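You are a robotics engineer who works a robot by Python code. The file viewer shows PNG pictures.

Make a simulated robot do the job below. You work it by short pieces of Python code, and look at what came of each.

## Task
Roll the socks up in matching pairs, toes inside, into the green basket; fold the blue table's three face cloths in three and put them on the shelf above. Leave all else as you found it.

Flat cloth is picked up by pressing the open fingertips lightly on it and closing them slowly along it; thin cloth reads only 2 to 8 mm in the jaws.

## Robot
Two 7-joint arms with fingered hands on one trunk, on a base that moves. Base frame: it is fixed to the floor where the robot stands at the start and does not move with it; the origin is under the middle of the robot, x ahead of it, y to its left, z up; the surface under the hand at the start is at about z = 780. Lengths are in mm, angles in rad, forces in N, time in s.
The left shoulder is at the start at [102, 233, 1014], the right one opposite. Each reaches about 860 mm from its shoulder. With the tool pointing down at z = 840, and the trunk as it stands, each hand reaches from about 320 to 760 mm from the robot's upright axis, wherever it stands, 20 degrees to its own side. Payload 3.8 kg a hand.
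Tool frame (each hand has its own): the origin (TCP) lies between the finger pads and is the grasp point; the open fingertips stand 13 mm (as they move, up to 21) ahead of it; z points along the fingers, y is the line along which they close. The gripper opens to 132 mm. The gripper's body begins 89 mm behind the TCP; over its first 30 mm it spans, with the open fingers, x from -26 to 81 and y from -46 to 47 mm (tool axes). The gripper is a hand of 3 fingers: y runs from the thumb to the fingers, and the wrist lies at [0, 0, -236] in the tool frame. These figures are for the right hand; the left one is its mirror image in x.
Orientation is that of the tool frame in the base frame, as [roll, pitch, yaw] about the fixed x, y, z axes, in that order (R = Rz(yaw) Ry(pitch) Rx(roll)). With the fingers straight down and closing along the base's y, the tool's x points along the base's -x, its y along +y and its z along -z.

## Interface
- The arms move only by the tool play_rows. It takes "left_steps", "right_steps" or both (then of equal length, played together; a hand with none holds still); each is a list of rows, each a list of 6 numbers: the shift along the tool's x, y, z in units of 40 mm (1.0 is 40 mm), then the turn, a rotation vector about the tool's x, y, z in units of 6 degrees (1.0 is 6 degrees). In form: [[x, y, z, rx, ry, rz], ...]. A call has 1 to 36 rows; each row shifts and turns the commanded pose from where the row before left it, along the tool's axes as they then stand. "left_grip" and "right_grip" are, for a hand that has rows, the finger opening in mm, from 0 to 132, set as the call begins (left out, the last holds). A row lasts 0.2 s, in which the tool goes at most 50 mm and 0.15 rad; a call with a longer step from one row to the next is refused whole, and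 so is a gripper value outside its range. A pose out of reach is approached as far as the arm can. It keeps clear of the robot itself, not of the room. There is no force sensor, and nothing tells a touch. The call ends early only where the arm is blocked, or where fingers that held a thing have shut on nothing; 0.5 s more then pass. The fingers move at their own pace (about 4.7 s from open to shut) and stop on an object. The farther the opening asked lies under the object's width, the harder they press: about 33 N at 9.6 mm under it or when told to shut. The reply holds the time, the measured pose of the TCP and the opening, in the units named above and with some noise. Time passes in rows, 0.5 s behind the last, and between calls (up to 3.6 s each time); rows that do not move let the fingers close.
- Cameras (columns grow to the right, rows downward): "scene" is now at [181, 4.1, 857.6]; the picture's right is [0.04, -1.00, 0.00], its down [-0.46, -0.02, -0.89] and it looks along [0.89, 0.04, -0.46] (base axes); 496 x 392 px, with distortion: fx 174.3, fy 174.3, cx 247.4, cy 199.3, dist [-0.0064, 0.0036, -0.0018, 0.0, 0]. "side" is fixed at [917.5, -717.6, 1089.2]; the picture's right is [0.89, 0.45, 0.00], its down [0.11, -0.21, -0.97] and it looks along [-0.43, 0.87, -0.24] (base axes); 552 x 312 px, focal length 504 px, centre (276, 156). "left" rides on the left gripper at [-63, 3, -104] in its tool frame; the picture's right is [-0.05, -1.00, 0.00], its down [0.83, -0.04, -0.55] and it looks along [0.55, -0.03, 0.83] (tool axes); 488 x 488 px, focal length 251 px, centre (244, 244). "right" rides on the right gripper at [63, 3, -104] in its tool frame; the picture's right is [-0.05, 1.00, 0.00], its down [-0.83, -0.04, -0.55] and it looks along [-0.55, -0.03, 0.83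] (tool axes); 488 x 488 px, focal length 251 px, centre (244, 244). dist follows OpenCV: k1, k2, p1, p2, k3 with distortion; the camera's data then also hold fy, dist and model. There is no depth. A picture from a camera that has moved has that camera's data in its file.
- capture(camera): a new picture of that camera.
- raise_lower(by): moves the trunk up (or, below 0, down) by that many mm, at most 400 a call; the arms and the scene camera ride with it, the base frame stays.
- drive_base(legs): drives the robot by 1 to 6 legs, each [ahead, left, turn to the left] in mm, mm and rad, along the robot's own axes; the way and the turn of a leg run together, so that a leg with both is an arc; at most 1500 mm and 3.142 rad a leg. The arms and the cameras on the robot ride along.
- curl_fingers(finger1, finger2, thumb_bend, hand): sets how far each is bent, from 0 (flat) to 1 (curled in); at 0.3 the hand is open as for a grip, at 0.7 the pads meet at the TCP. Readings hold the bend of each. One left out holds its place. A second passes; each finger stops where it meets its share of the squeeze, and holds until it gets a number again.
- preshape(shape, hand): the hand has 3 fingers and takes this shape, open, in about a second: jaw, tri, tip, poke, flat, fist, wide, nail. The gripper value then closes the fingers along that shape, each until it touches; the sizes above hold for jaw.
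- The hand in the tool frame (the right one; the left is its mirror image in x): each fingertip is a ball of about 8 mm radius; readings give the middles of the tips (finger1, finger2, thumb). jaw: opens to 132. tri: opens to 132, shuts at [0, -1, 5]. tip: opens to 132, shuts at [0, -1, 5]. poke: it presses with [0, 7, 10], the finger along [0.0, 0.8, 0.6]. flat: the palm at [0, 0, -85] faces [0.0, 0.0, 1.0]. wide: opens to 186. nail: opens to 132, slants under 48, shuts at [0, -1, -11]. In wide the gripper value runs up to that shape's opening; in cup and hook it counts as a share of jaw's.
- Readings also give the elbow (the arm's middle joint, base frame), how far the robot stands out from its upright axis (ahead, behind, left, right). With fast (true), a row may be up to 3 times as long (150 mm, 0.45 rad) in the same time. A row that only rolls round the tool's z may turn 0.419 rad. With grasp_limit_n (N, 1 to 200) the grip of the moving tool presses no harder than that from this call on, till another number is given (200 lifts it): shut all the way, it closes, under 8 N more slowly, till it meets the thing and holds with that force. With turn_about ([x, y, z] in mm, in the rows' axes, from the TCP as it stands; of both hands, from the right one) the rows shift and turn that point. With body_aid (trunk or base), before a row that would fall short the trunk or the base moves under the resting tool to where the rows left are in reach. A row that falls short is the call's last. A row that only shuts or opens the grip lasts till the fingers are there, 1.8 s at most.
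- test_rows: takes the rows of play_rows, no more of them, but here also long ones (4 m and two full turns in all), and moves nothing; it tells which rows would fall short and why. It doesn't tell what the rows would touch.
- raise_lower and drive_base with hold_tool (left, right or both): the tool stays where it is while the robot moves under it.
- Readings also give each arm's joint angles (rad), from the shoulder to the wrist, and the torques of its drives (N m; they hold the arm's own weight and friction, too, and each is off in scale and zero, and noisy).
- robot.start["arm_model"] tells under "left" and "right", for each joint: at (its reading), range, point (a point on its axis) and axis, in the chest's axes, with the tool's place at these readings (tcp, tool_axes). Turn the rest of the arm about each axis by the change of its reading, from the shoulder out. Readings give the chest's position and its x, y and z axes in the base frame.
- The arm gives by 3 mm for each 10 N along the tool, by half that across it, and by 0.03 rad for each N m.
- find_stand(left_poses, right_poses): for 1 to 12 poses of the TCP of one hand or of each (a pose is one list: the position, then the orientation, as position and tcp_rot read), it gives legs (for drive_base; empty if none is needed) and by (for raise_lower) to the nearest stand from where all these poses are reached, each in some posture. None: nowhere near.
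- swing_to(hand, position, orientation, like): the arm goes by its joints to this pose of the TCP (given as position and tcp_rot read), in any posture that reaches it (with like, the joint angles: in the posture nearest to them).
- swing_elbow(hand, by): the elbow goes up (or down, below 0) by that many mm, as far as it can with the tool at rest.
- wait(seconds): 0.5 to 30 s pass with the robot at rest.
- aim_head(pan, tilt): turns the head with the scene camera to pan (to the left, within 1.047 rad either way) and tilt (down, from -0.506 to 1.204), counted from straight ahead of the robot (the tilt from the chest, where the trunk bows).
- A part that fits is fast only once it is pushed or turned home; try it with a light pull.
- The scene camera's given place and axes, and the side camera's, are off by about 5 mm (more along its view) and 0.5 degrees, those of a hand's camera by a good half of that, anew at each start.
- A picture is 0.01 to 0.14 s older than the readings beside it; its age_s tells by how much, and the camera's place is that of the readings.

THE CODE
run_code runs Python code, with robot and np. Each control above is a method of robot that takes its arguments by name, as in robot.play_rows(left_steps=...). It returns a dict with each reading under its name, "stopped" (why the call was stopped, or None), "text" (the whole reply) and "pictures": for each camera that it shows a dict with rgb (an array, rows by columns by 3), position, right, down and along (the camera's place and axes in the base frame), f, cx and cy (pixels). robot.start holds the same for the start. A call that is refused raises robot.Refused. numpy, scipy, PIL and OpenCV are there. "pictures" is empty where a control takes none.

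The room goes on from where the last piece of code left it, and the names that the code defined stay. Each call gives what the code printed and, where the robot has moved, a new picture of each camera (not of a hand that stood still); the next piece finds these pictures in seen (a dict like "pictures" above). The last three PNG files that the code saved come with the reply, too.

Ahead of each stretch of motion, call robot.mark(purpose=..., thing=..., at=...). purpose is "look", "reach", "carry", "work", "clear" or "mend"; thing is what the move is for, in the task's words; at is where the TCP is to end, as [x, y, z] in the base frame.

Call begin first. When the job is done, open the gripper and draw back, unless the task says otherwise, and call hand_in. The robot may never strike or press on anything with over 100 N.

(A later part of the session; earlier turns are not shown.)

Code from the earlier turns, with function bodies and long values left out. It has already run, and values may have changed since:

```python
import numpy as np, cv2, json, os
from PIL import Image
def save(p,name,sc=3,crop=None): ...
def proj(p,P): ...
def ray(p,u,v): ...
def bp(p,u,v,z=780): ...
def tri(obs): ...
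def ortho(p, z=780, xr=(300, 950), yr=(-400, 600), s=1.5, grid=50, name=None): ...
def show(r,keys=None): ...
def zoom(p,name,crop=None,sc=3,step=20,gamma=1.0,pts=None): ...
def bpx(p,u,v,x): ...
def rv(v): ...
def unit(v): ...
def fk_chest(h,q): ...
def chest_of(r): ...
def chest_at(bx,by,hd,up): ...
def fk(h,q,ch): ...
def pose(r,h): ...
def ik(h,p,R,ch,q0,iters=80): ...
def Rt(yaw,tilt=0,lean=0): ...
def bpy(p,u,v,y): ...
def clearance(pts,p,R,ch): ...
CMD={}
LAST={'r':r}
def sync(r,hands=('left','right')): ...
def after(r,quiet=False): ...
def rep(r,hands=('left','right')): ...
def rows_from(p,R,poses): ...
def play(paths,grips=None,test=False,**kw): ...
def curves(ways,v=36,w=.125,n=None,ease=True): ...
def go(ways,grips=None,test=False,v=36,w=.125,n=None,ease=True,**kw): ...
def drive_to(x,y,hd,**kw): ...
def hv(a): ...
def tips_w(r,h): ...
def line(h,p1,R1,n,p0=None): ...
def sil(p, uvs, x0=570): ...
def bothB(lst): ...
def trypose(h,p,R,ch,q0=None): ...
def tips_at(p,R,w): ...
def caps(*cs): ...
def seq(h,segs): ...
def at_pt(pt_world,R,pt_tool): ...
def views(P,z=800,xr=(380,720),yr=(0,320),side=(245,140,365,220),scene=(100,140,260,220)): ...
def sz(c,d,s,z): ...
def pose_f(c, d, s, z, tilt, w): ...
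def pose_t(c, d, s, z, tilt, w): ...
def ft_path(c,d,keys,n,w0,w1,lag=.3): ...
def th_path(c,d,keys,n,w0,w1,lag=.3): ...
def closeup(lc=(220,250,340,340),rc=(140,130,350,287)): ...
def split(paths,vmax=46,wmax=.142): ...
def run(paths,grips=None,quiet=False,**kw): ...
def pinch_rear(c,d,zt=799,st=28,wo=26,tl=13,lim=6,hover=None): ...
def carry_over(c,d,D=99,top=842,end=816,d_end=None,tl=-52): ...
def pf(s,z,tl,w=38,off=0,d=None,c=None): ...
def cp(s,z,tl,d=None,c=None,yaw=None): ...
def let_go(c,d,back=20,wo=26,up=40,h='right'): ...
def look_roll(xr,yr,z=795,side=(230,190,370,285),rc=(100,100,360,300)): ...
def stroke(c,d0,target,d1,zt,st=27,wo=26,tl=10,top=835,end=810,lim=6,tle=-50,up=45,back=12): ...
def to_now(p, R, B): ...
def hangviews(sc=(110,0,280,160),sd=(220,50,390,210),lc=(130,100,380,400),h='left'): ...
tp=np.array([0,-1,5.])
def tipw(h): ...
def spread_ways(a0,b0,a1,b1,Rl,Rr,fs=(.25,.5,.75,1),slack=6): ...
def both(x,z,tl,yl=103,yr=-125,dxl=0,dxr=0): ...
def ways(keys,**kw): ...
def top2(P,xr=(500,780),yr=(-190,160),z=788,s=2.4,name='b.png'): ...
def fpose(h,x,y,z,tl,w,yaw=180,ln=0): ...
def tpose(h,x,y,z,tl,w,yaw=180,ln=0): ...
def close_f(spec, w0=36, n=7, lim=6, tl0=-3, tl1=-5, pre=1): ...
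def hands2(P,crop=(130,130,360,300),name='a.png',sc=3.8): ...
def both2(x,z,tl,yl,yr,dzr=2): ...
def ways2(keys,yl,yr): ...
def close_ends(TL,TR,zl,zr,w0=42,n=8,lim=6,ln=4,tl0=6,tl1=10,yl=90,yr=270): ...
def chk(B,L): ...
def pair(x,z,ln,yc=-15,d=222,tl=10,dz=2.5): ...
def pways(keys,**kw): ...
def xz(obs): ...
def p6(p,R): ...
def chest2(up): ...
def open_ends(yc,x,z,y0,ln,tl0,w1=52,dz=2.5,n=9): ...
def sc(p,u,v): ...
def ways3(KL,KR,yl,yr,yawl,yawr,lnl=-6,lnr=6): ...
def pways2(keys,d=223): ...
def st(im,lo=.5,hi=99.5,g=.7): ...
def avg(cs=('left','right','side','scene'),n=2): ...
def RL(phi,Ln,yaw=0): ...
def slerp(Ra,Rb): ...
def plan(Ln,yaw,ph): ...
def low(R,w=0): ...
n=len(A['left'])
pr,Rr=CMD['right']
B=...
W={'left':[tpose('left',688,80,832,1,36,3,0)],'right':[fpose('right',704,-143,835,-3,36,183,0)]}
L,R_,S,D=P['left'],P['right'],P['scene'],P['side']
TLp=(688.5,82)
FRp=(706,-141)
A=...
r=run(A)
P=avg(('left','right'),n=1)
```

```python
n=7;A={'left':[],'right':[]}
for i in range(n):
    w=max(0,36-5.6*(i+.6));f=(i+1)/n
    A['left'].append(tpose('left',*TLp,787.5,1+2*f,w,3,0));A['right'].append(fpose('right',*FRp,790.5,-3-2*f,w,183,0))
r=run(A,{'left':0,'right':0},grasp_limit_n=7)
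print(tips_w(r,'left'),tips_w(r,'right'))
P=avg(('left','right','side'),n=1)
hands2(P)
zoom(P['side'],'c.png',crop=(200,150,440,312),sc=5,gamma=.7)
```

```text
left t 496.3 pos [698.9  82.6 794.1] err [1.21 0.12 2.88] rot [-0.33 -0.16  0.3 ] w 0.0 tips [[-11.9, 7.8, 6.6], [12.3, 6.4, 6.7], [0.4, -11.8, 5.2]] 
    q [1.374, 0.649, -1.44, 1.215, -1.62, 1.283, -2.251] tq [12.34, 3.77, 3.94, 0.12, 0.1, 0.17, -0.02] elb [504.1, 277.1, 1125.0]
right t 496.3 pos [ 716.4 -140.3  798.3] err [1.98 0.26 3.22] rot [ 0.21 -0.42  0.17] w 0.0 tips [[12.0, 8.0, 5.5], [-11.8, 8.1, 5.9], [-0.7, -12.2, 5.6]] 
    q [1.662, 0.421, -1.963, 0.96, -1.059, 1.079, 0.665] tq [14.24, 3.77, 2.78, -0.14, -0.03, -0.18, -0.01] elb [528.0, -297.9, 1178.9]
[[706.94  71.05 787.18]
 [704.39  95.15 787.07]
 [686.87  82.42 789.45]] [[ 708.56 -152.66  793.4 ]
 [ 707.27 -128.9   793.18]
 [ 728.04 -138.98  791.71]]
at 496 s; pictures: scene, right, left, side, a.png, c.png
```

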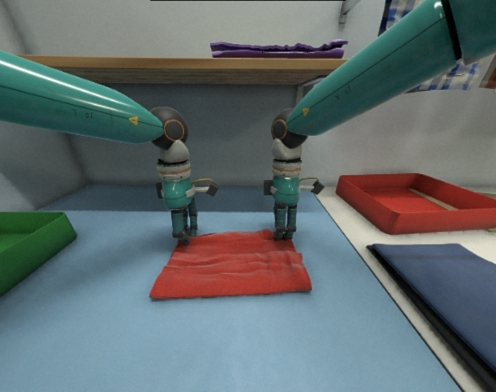

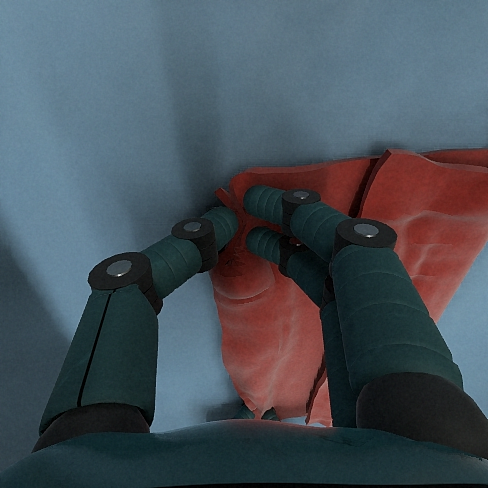

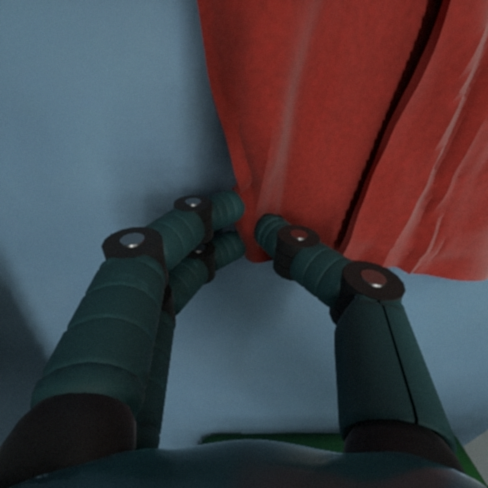

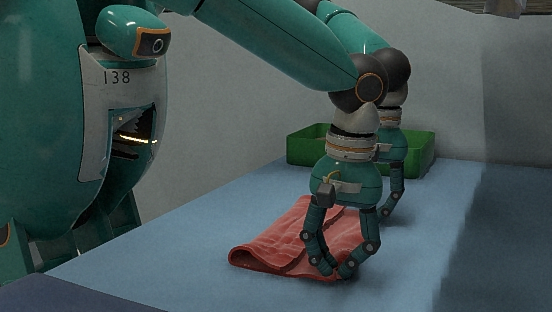

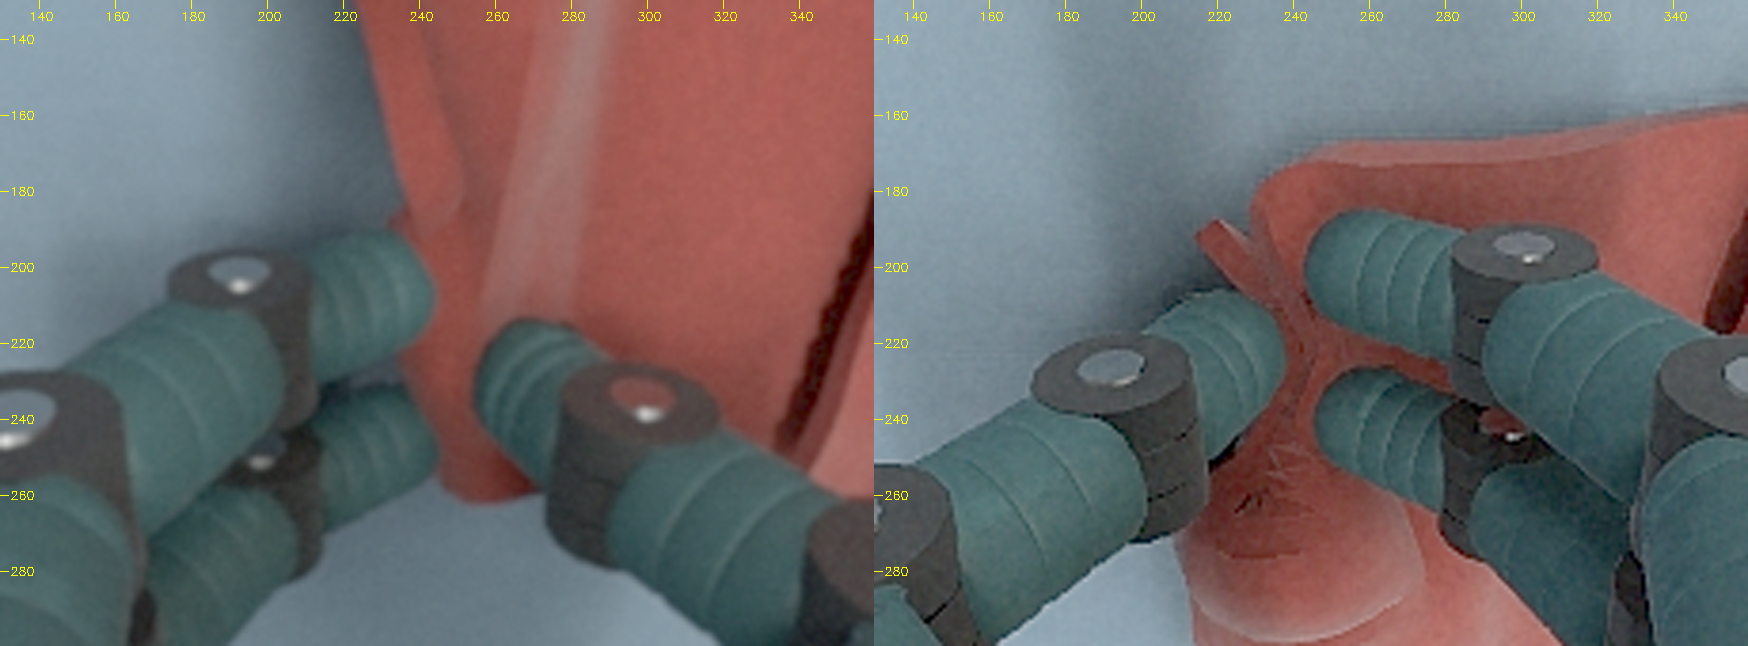

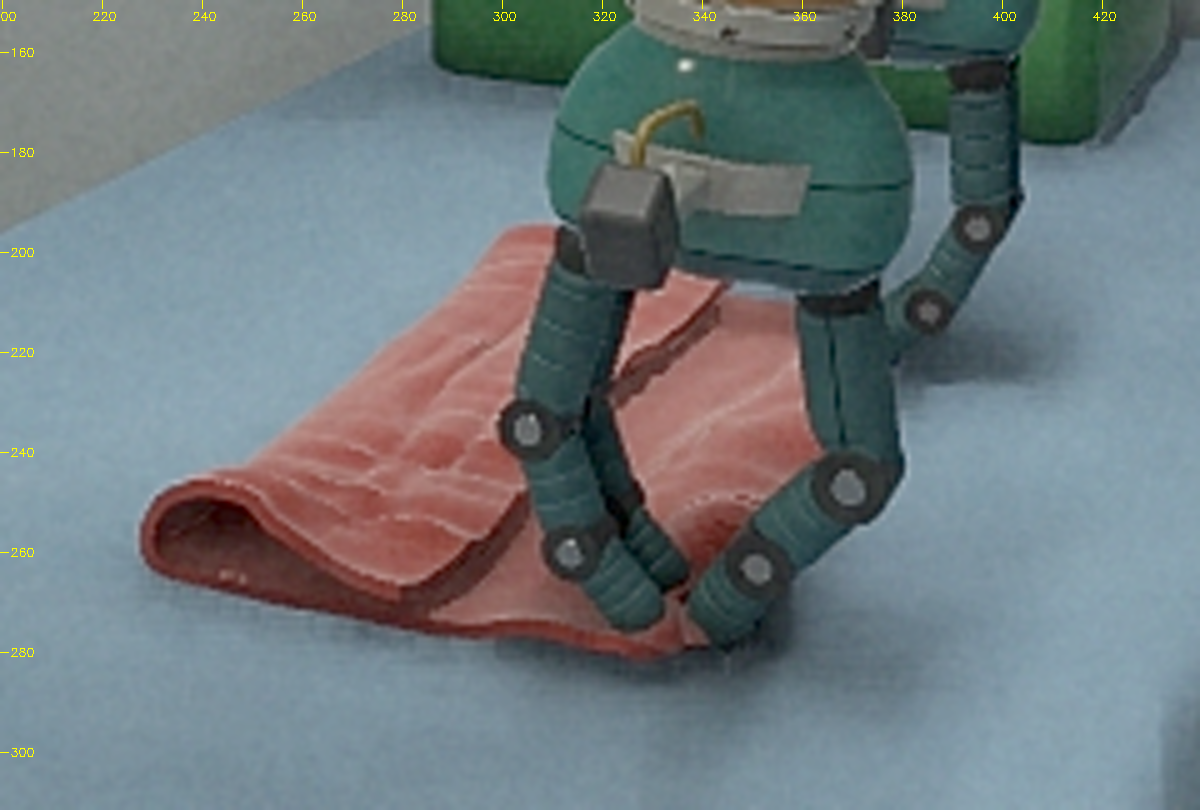

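```python
robot.mark(purpose='work',thing='red face cloth',at=[606,82,812])
print(tipw('left'),tipw('right'))
KL=[(697,795,3),(690,815,-2),(668,834,-12),(636,830,-22),(609,811,-29)]
KR=[(714,798,-5),(706,820,1),(680,843,12),(642,836,22),(612,813,29)]
W={'left':[at_pt([x,82,z],Rt(3,t,0),tp) for x,z,t in KL],'right':[at_pt([x,y,z],Rt(183,t,0),tp) for (x,z,t),y in zip(KR,(-140.5,-141,-142,-143,-144))]}
A=curves(W,v=14,w=.1);print(len(A['left']))
r=run(A)
P=avg(n=1)
L,R_,S,D=P['left'],P['right'],P['scene'],P['side']
Image.fromarray(np.hstack([st(zoom(L,None,sc=1.9,step=20),g=.6),st(zoom(R_,None,sc=1.9,step=20),g=.6)])).save('a.png')
top2(P,xr=(500,780),yr=(-210,150),z=792,s=2.4)
zoom(D,'c.png',crop=(180,150,420,312),sc=5,gamma=.7)
```

```text
[696.44  82.42 786.28] [ 714.98 -140.53  790.01]
13
left t 499.4 pos [608.4  82.7 816.8] err [0.95 0.78 0.94] rot [ 0.03 -0.1  -0.05] w 0.0 tips [[-12.0, 1.0, 3.5], [12.2, 7.7, 7.5], [-0.6, -8.5, 3.8]] 
    q [1.307, 0.901, -1.599, 2.133, -2.501, 1.307, -1.353] tq [12.16, 3.59, 5.97, 1.74, -0.44, 0.11, 0.05] elb [469.1, 355.0, 1132.1]
right t 499.4 pos [ 609.5 -143.7  817.1] err [0.79 0.47 0.21] rot [-0.2  -0.1   0.29] w 0.0 tips [[12.1, 3.1, 4.4], [-12.1, 2.7, 4.4], [0.0, -5.2, 2.9]] 
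    q [1.848, 0.613, -2.171, 2.066, -2.423, 0.948, 2.227] tq [14.55, 3.47, 4.36, 0.62, -0.25, 0.23, -0.12] elb [521.8, -343.1, 1251.0]
at 500 s; pictures: scene, right, left, side, a.png, b.png, c.png
```

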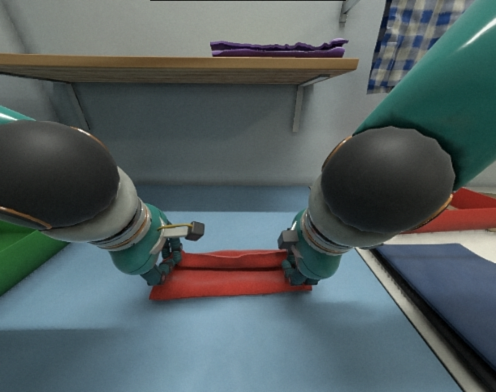

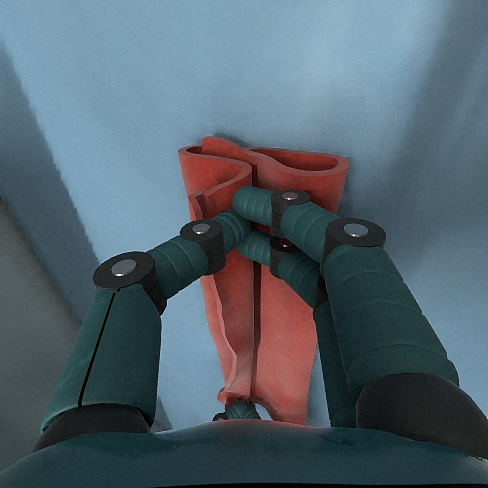

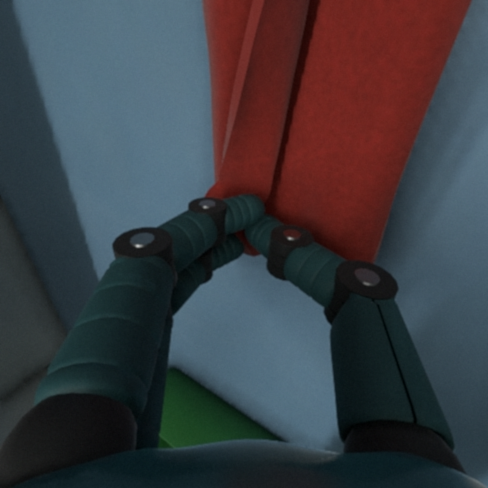

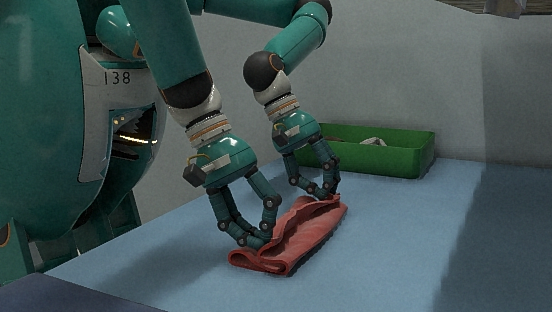

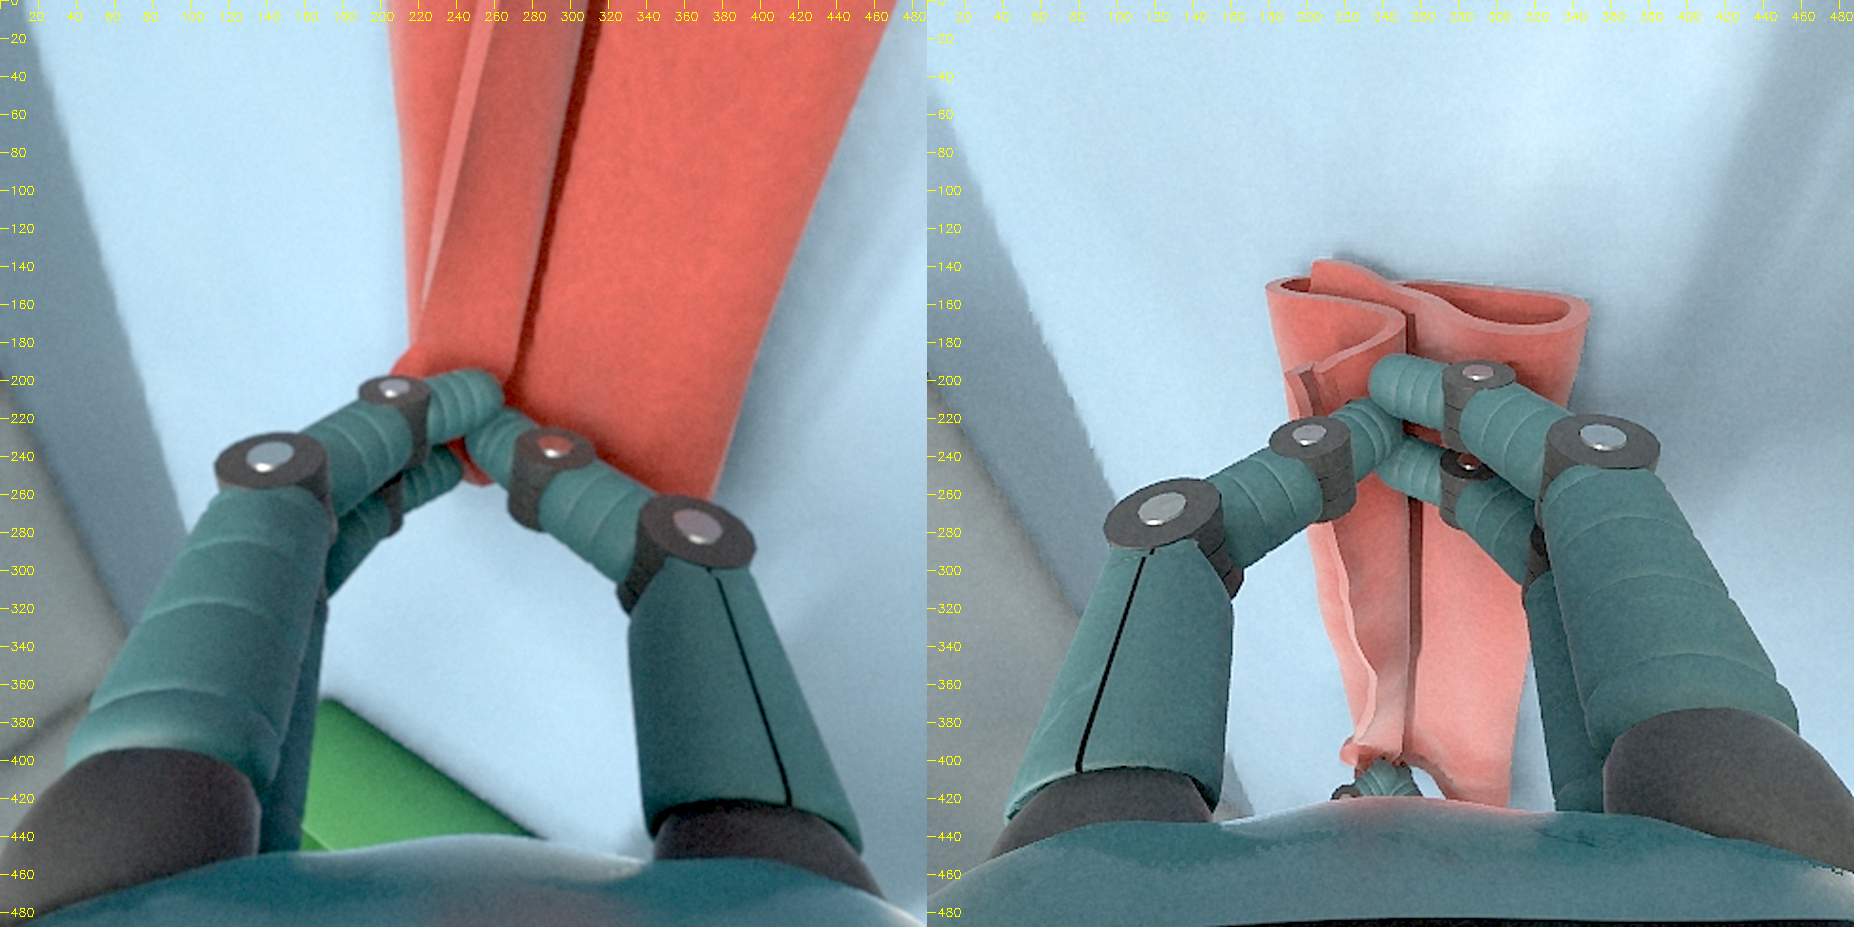

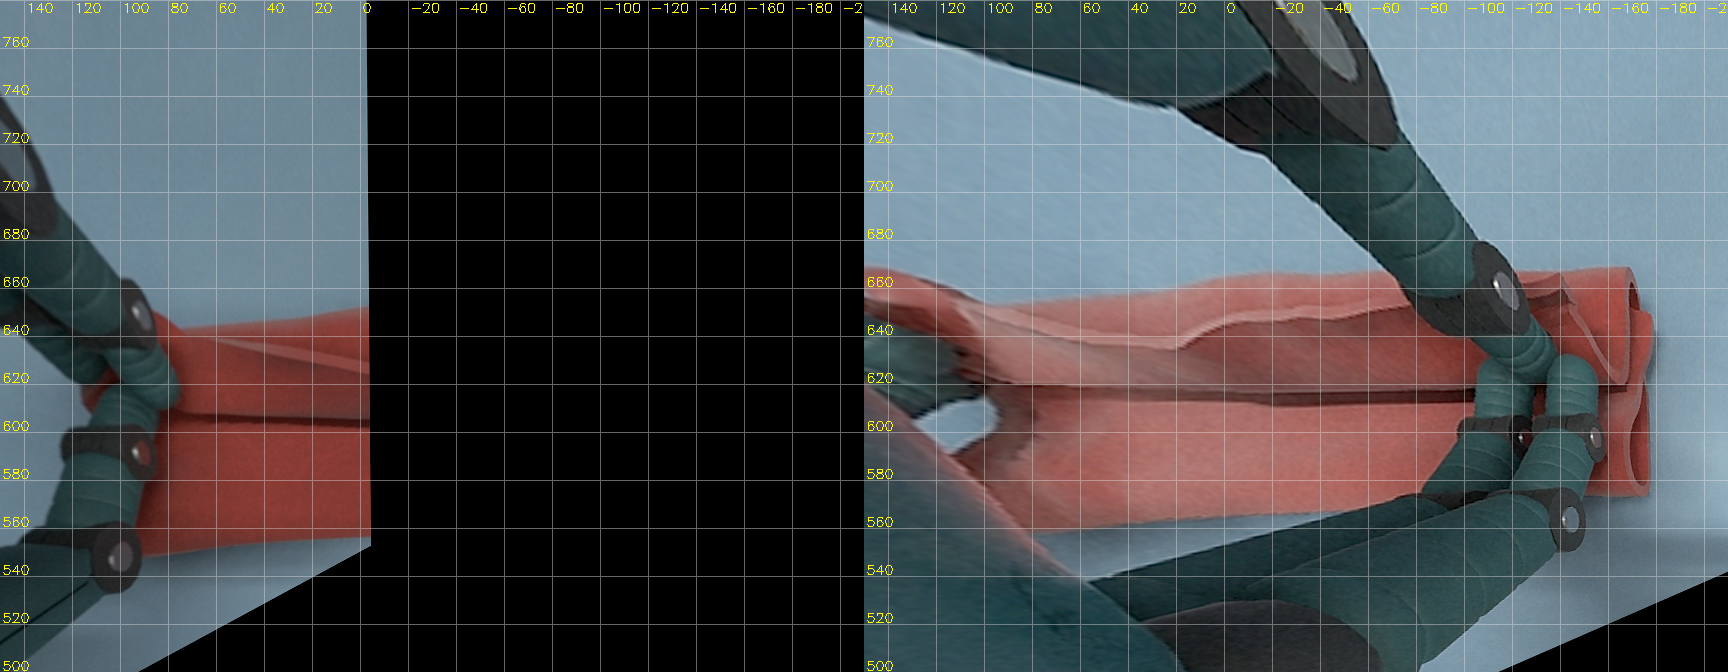

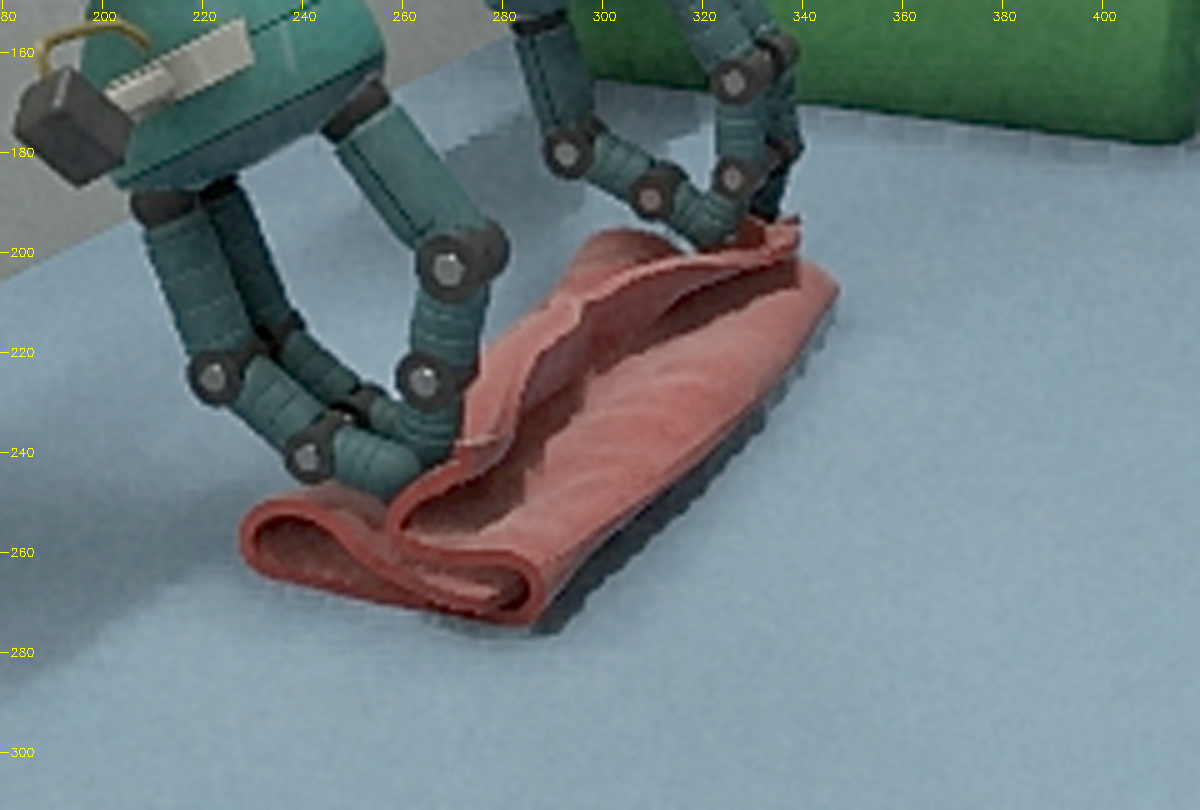

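```python
robot.mark(purpose='clear',thing='red face cloth',at=[575,82,840])
W={'left':[at_pt([592,82,818],Rt(3,-25,0),tp),at_pt([578,82,842],Rt(8,-14,0),tp)],
   'right':[at_pt([596,-144,821],Rt(183,25,0),tp),at_pt([584,-143,845],Rt(188,14,0),tp)]}
A=curves(W,v=12,w=.09);print(len(A['left']))
r=run(A)
P=avg(n=1)
L,R_,S,D=P['left'],P['right'],P['scene'],P['side']
Image.fromarray(np.hstack([st(zoom(L,None,sc=1.9,step=20),g=.6),st(zoom(R_,None,sc=1.9,step=20),g=.6)])).save('a.png')
top2(P,xr=(500,780),yr=(-210,150),z=792,s=2.4)
zoom(D,'c.png',crop=(180,150,420,312),sc=5,gamma=.7)
```

```text
6
left t 501.2 pos [578.7  82.9 848.4] err [0.94 0.93 1.31] rot [0.21 0.23 0.26] w 0.0 tips [[-12.0, 1.0, 3.5], [12.0, 7.0, 6.1], [0.2, -8.7, 5.4]] 
    q [1.395, 0.939, -1.504, 2.115, -2.061, 1.328, -1.445] tq [12.25, 3.54, 6.09, 0.75, -0.35, -0.09, 0.01] elb [472.9, 356.0, 1164.0]
right t 501.2 pos [ 583.5 -142.8  849.8] err [1.66 0.5  0.19] rot [ 0.01 -0.22  0.28] w 0.0 tips [[11.9, 4.3, 5.4], [-11.9, 3.8, 4.9], [0.2, -6.1, 3.1]] 
    q [1.988, 0.684, -2.162, 2.049, -1.911, 0.738, 1.759] tq [13.62, 3.18, 4.48, 0.28, -0.3, 0.17, 0.01] elb [508.1, -352.1, 1301.1]
at 501 s; pictures: scene, right, left, side, a.png, b.png, c.png
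```

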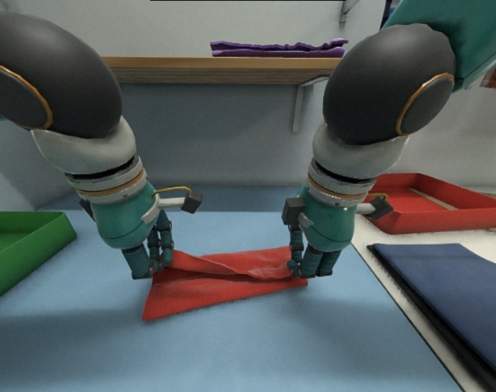

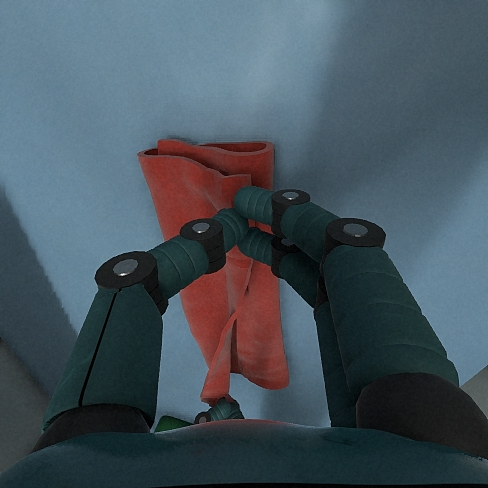

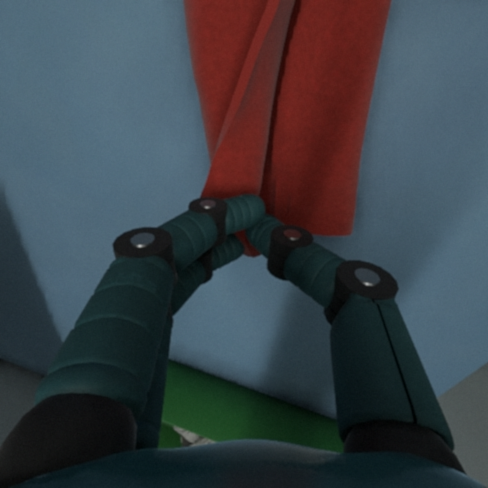

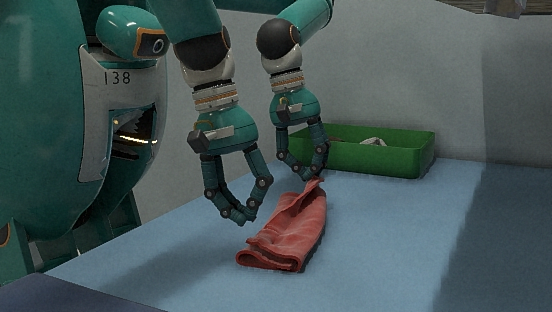

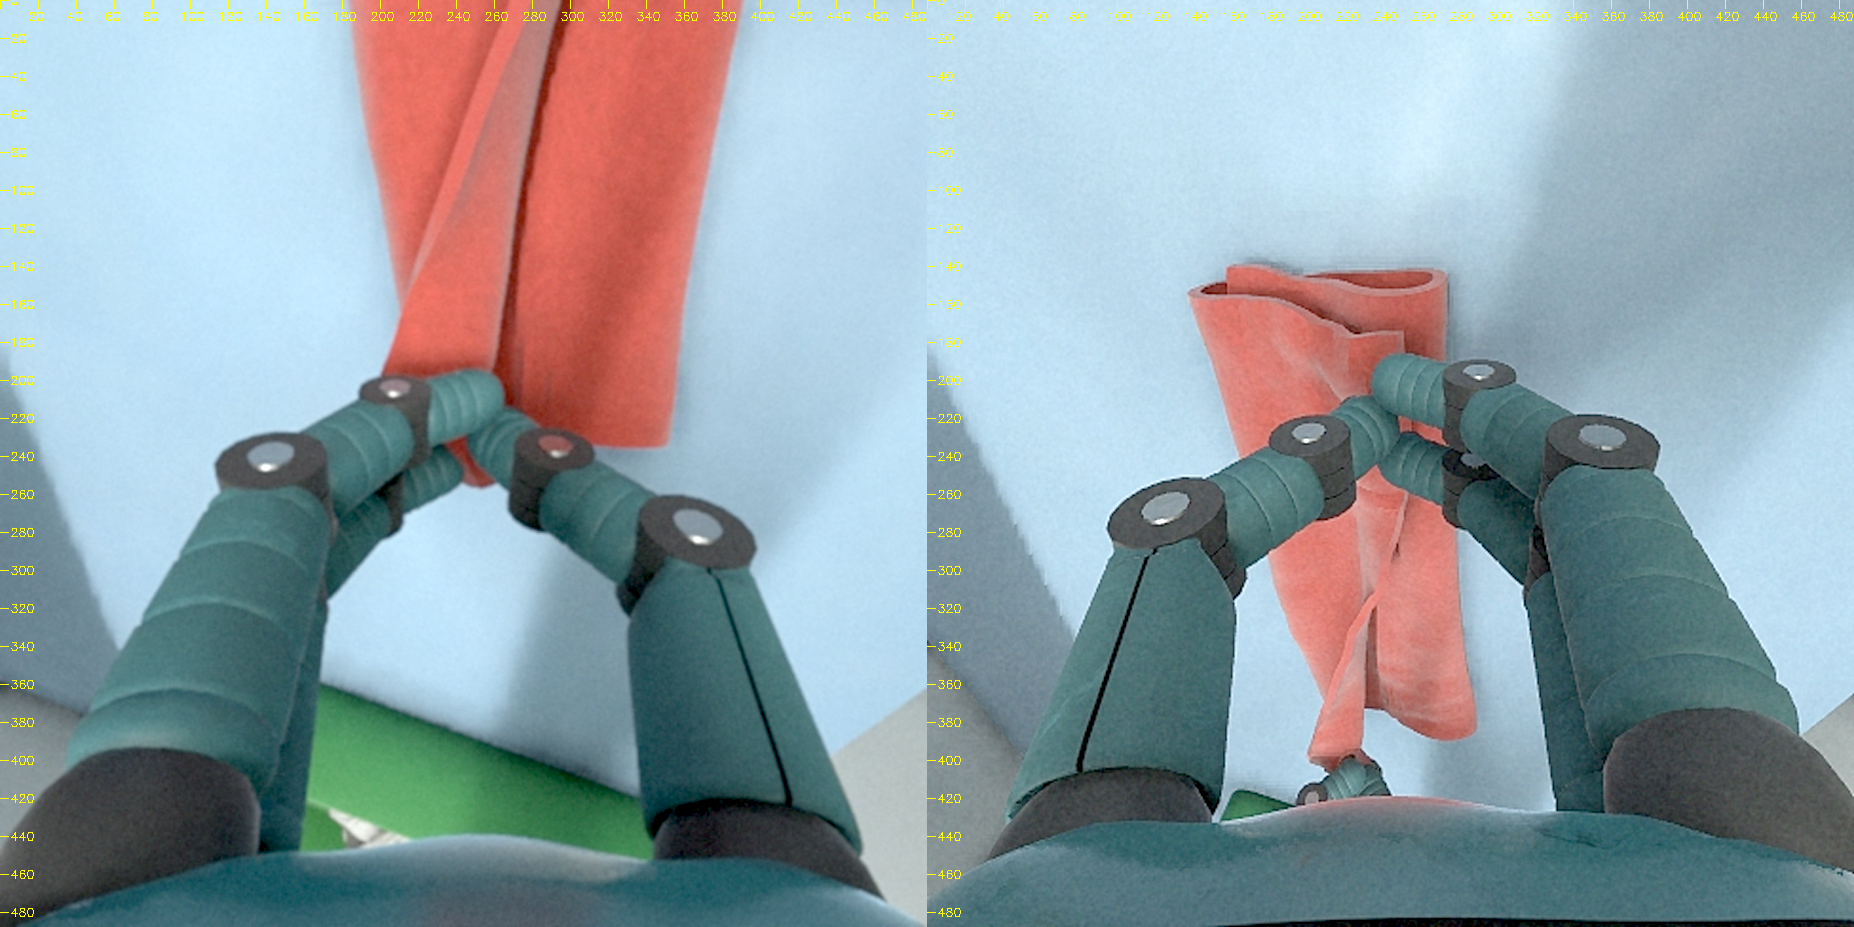

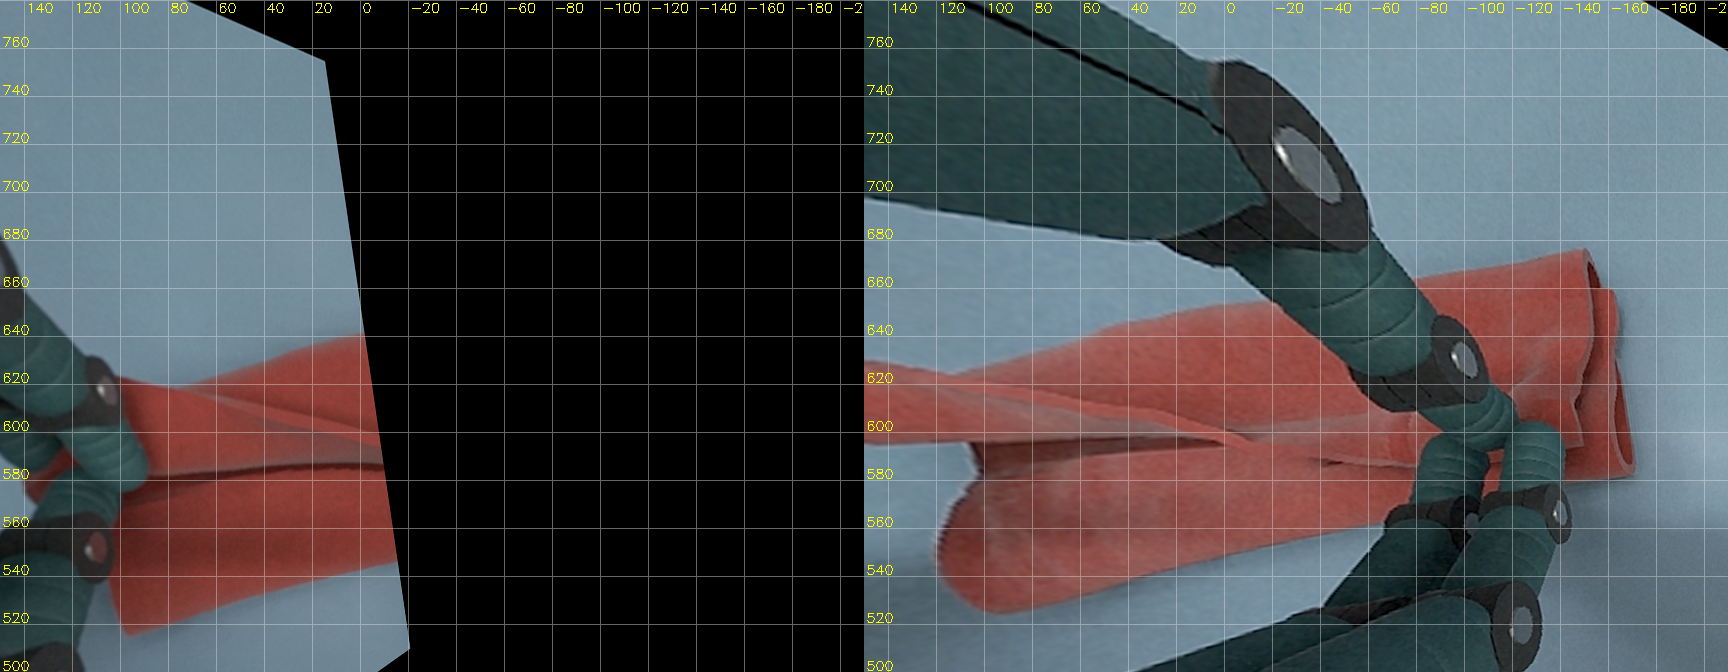

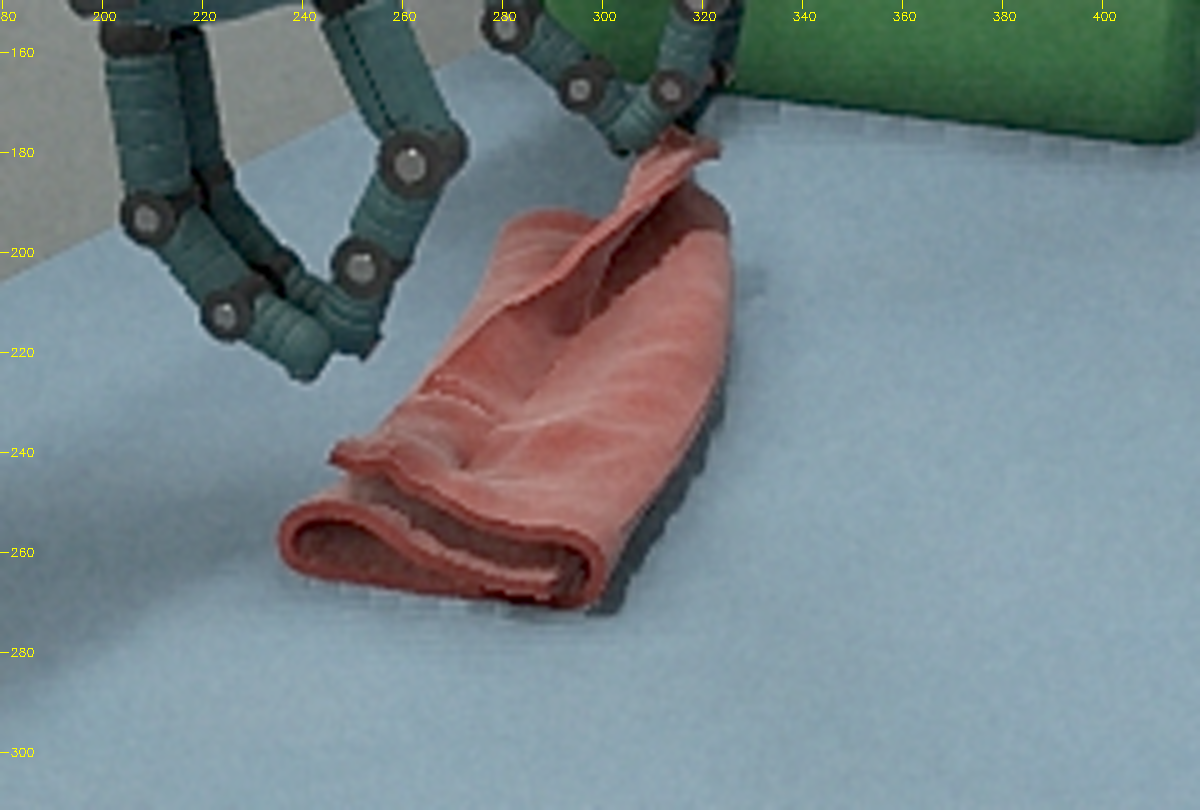

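```python
robot.mark(purpose='mend',thing='red face cloth',at=[580,84,815])
W={'left':[at_pt([581,83,822],Rt(9,-23,0),tp),at_pt([580,84,809],Rt(10,-28,0),tp)]}
r=run(curves(W,v=13,w=.09),quiet=True)
th=tips_w(r,'left')[2];print(th)
robot.mark(purpose='clear',thing='red face cloth',at=[565,82,840])
A={'left':[]}
for i in range(8):
    f=(i+1)/8;w=min(42,4+5.6*(i+1.3))
    A['left'].append(tpose('left',573-38*f,83-6*f,806+4*f+18*f**2,-28+18*f,w,10,0))
A['left']+=[tpose('left',533,77,838,-7,42,12,0)]
A['right']=[CMD['right']]*9
r=run(A,{'left':42,'right':42})
P=avg(n=1)
L,R_,S,D=P['left'],P['right'],P['scene'],P['side']
Image.fromarray(np.hstack([st(zoom(L,None,sc=1.9,step=20),g=.6),st(zoom(R_,None,sc=1.9,step=20),g=.6)])).save('a.png')
top2(P,xr=(480,760),yr=(-210,150),z=792,s=2.4)
zoom(D,'c.png',crop=(180,150,420,312),sc=5,gamma=.7)
```

```text
[574.49  82.88 807.53]
left t 504.8 pos [562.   84.1 846.2] err [0.37 1.02 0.38] rot [0.09 0.3  0.34] w 41.0 tips [[-11.4, 29.3, 4.5], [11.7, 28.8, 4.6], [0.7, -30.3, 4.2]] 
    q [1.4, 0.944, -1.492, 2.08, -1.913, 1.319, -1.452] tq [13.15, 3.72, 6.42, 0.59, -0.15, 0.02, 0.01] elb [473.1, 356.7, 1166.1]
right t 504.8 pos [ 582.6 -142.8  849. ] err [ 0.76  0.5  -0.61] rot [ 0.01 -0.11  0.25] w 42.0 tips [[12.0, 29.2, 4.4], [-12.1, 28.0, 5.0], [0.3, -30.1, 4.0]] 
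    q [1.986, 0.682, -2.162, 2.051, -1.916, 0.74, 1.765] tq [13.77, 3.37, 4.55, 0.05, -0.2, 0.08, -0.05] elb [508.0, -352.1, 1300.2]
at 505 s; pictures: scene, right, left, side, a.png, b.png, c.png
```

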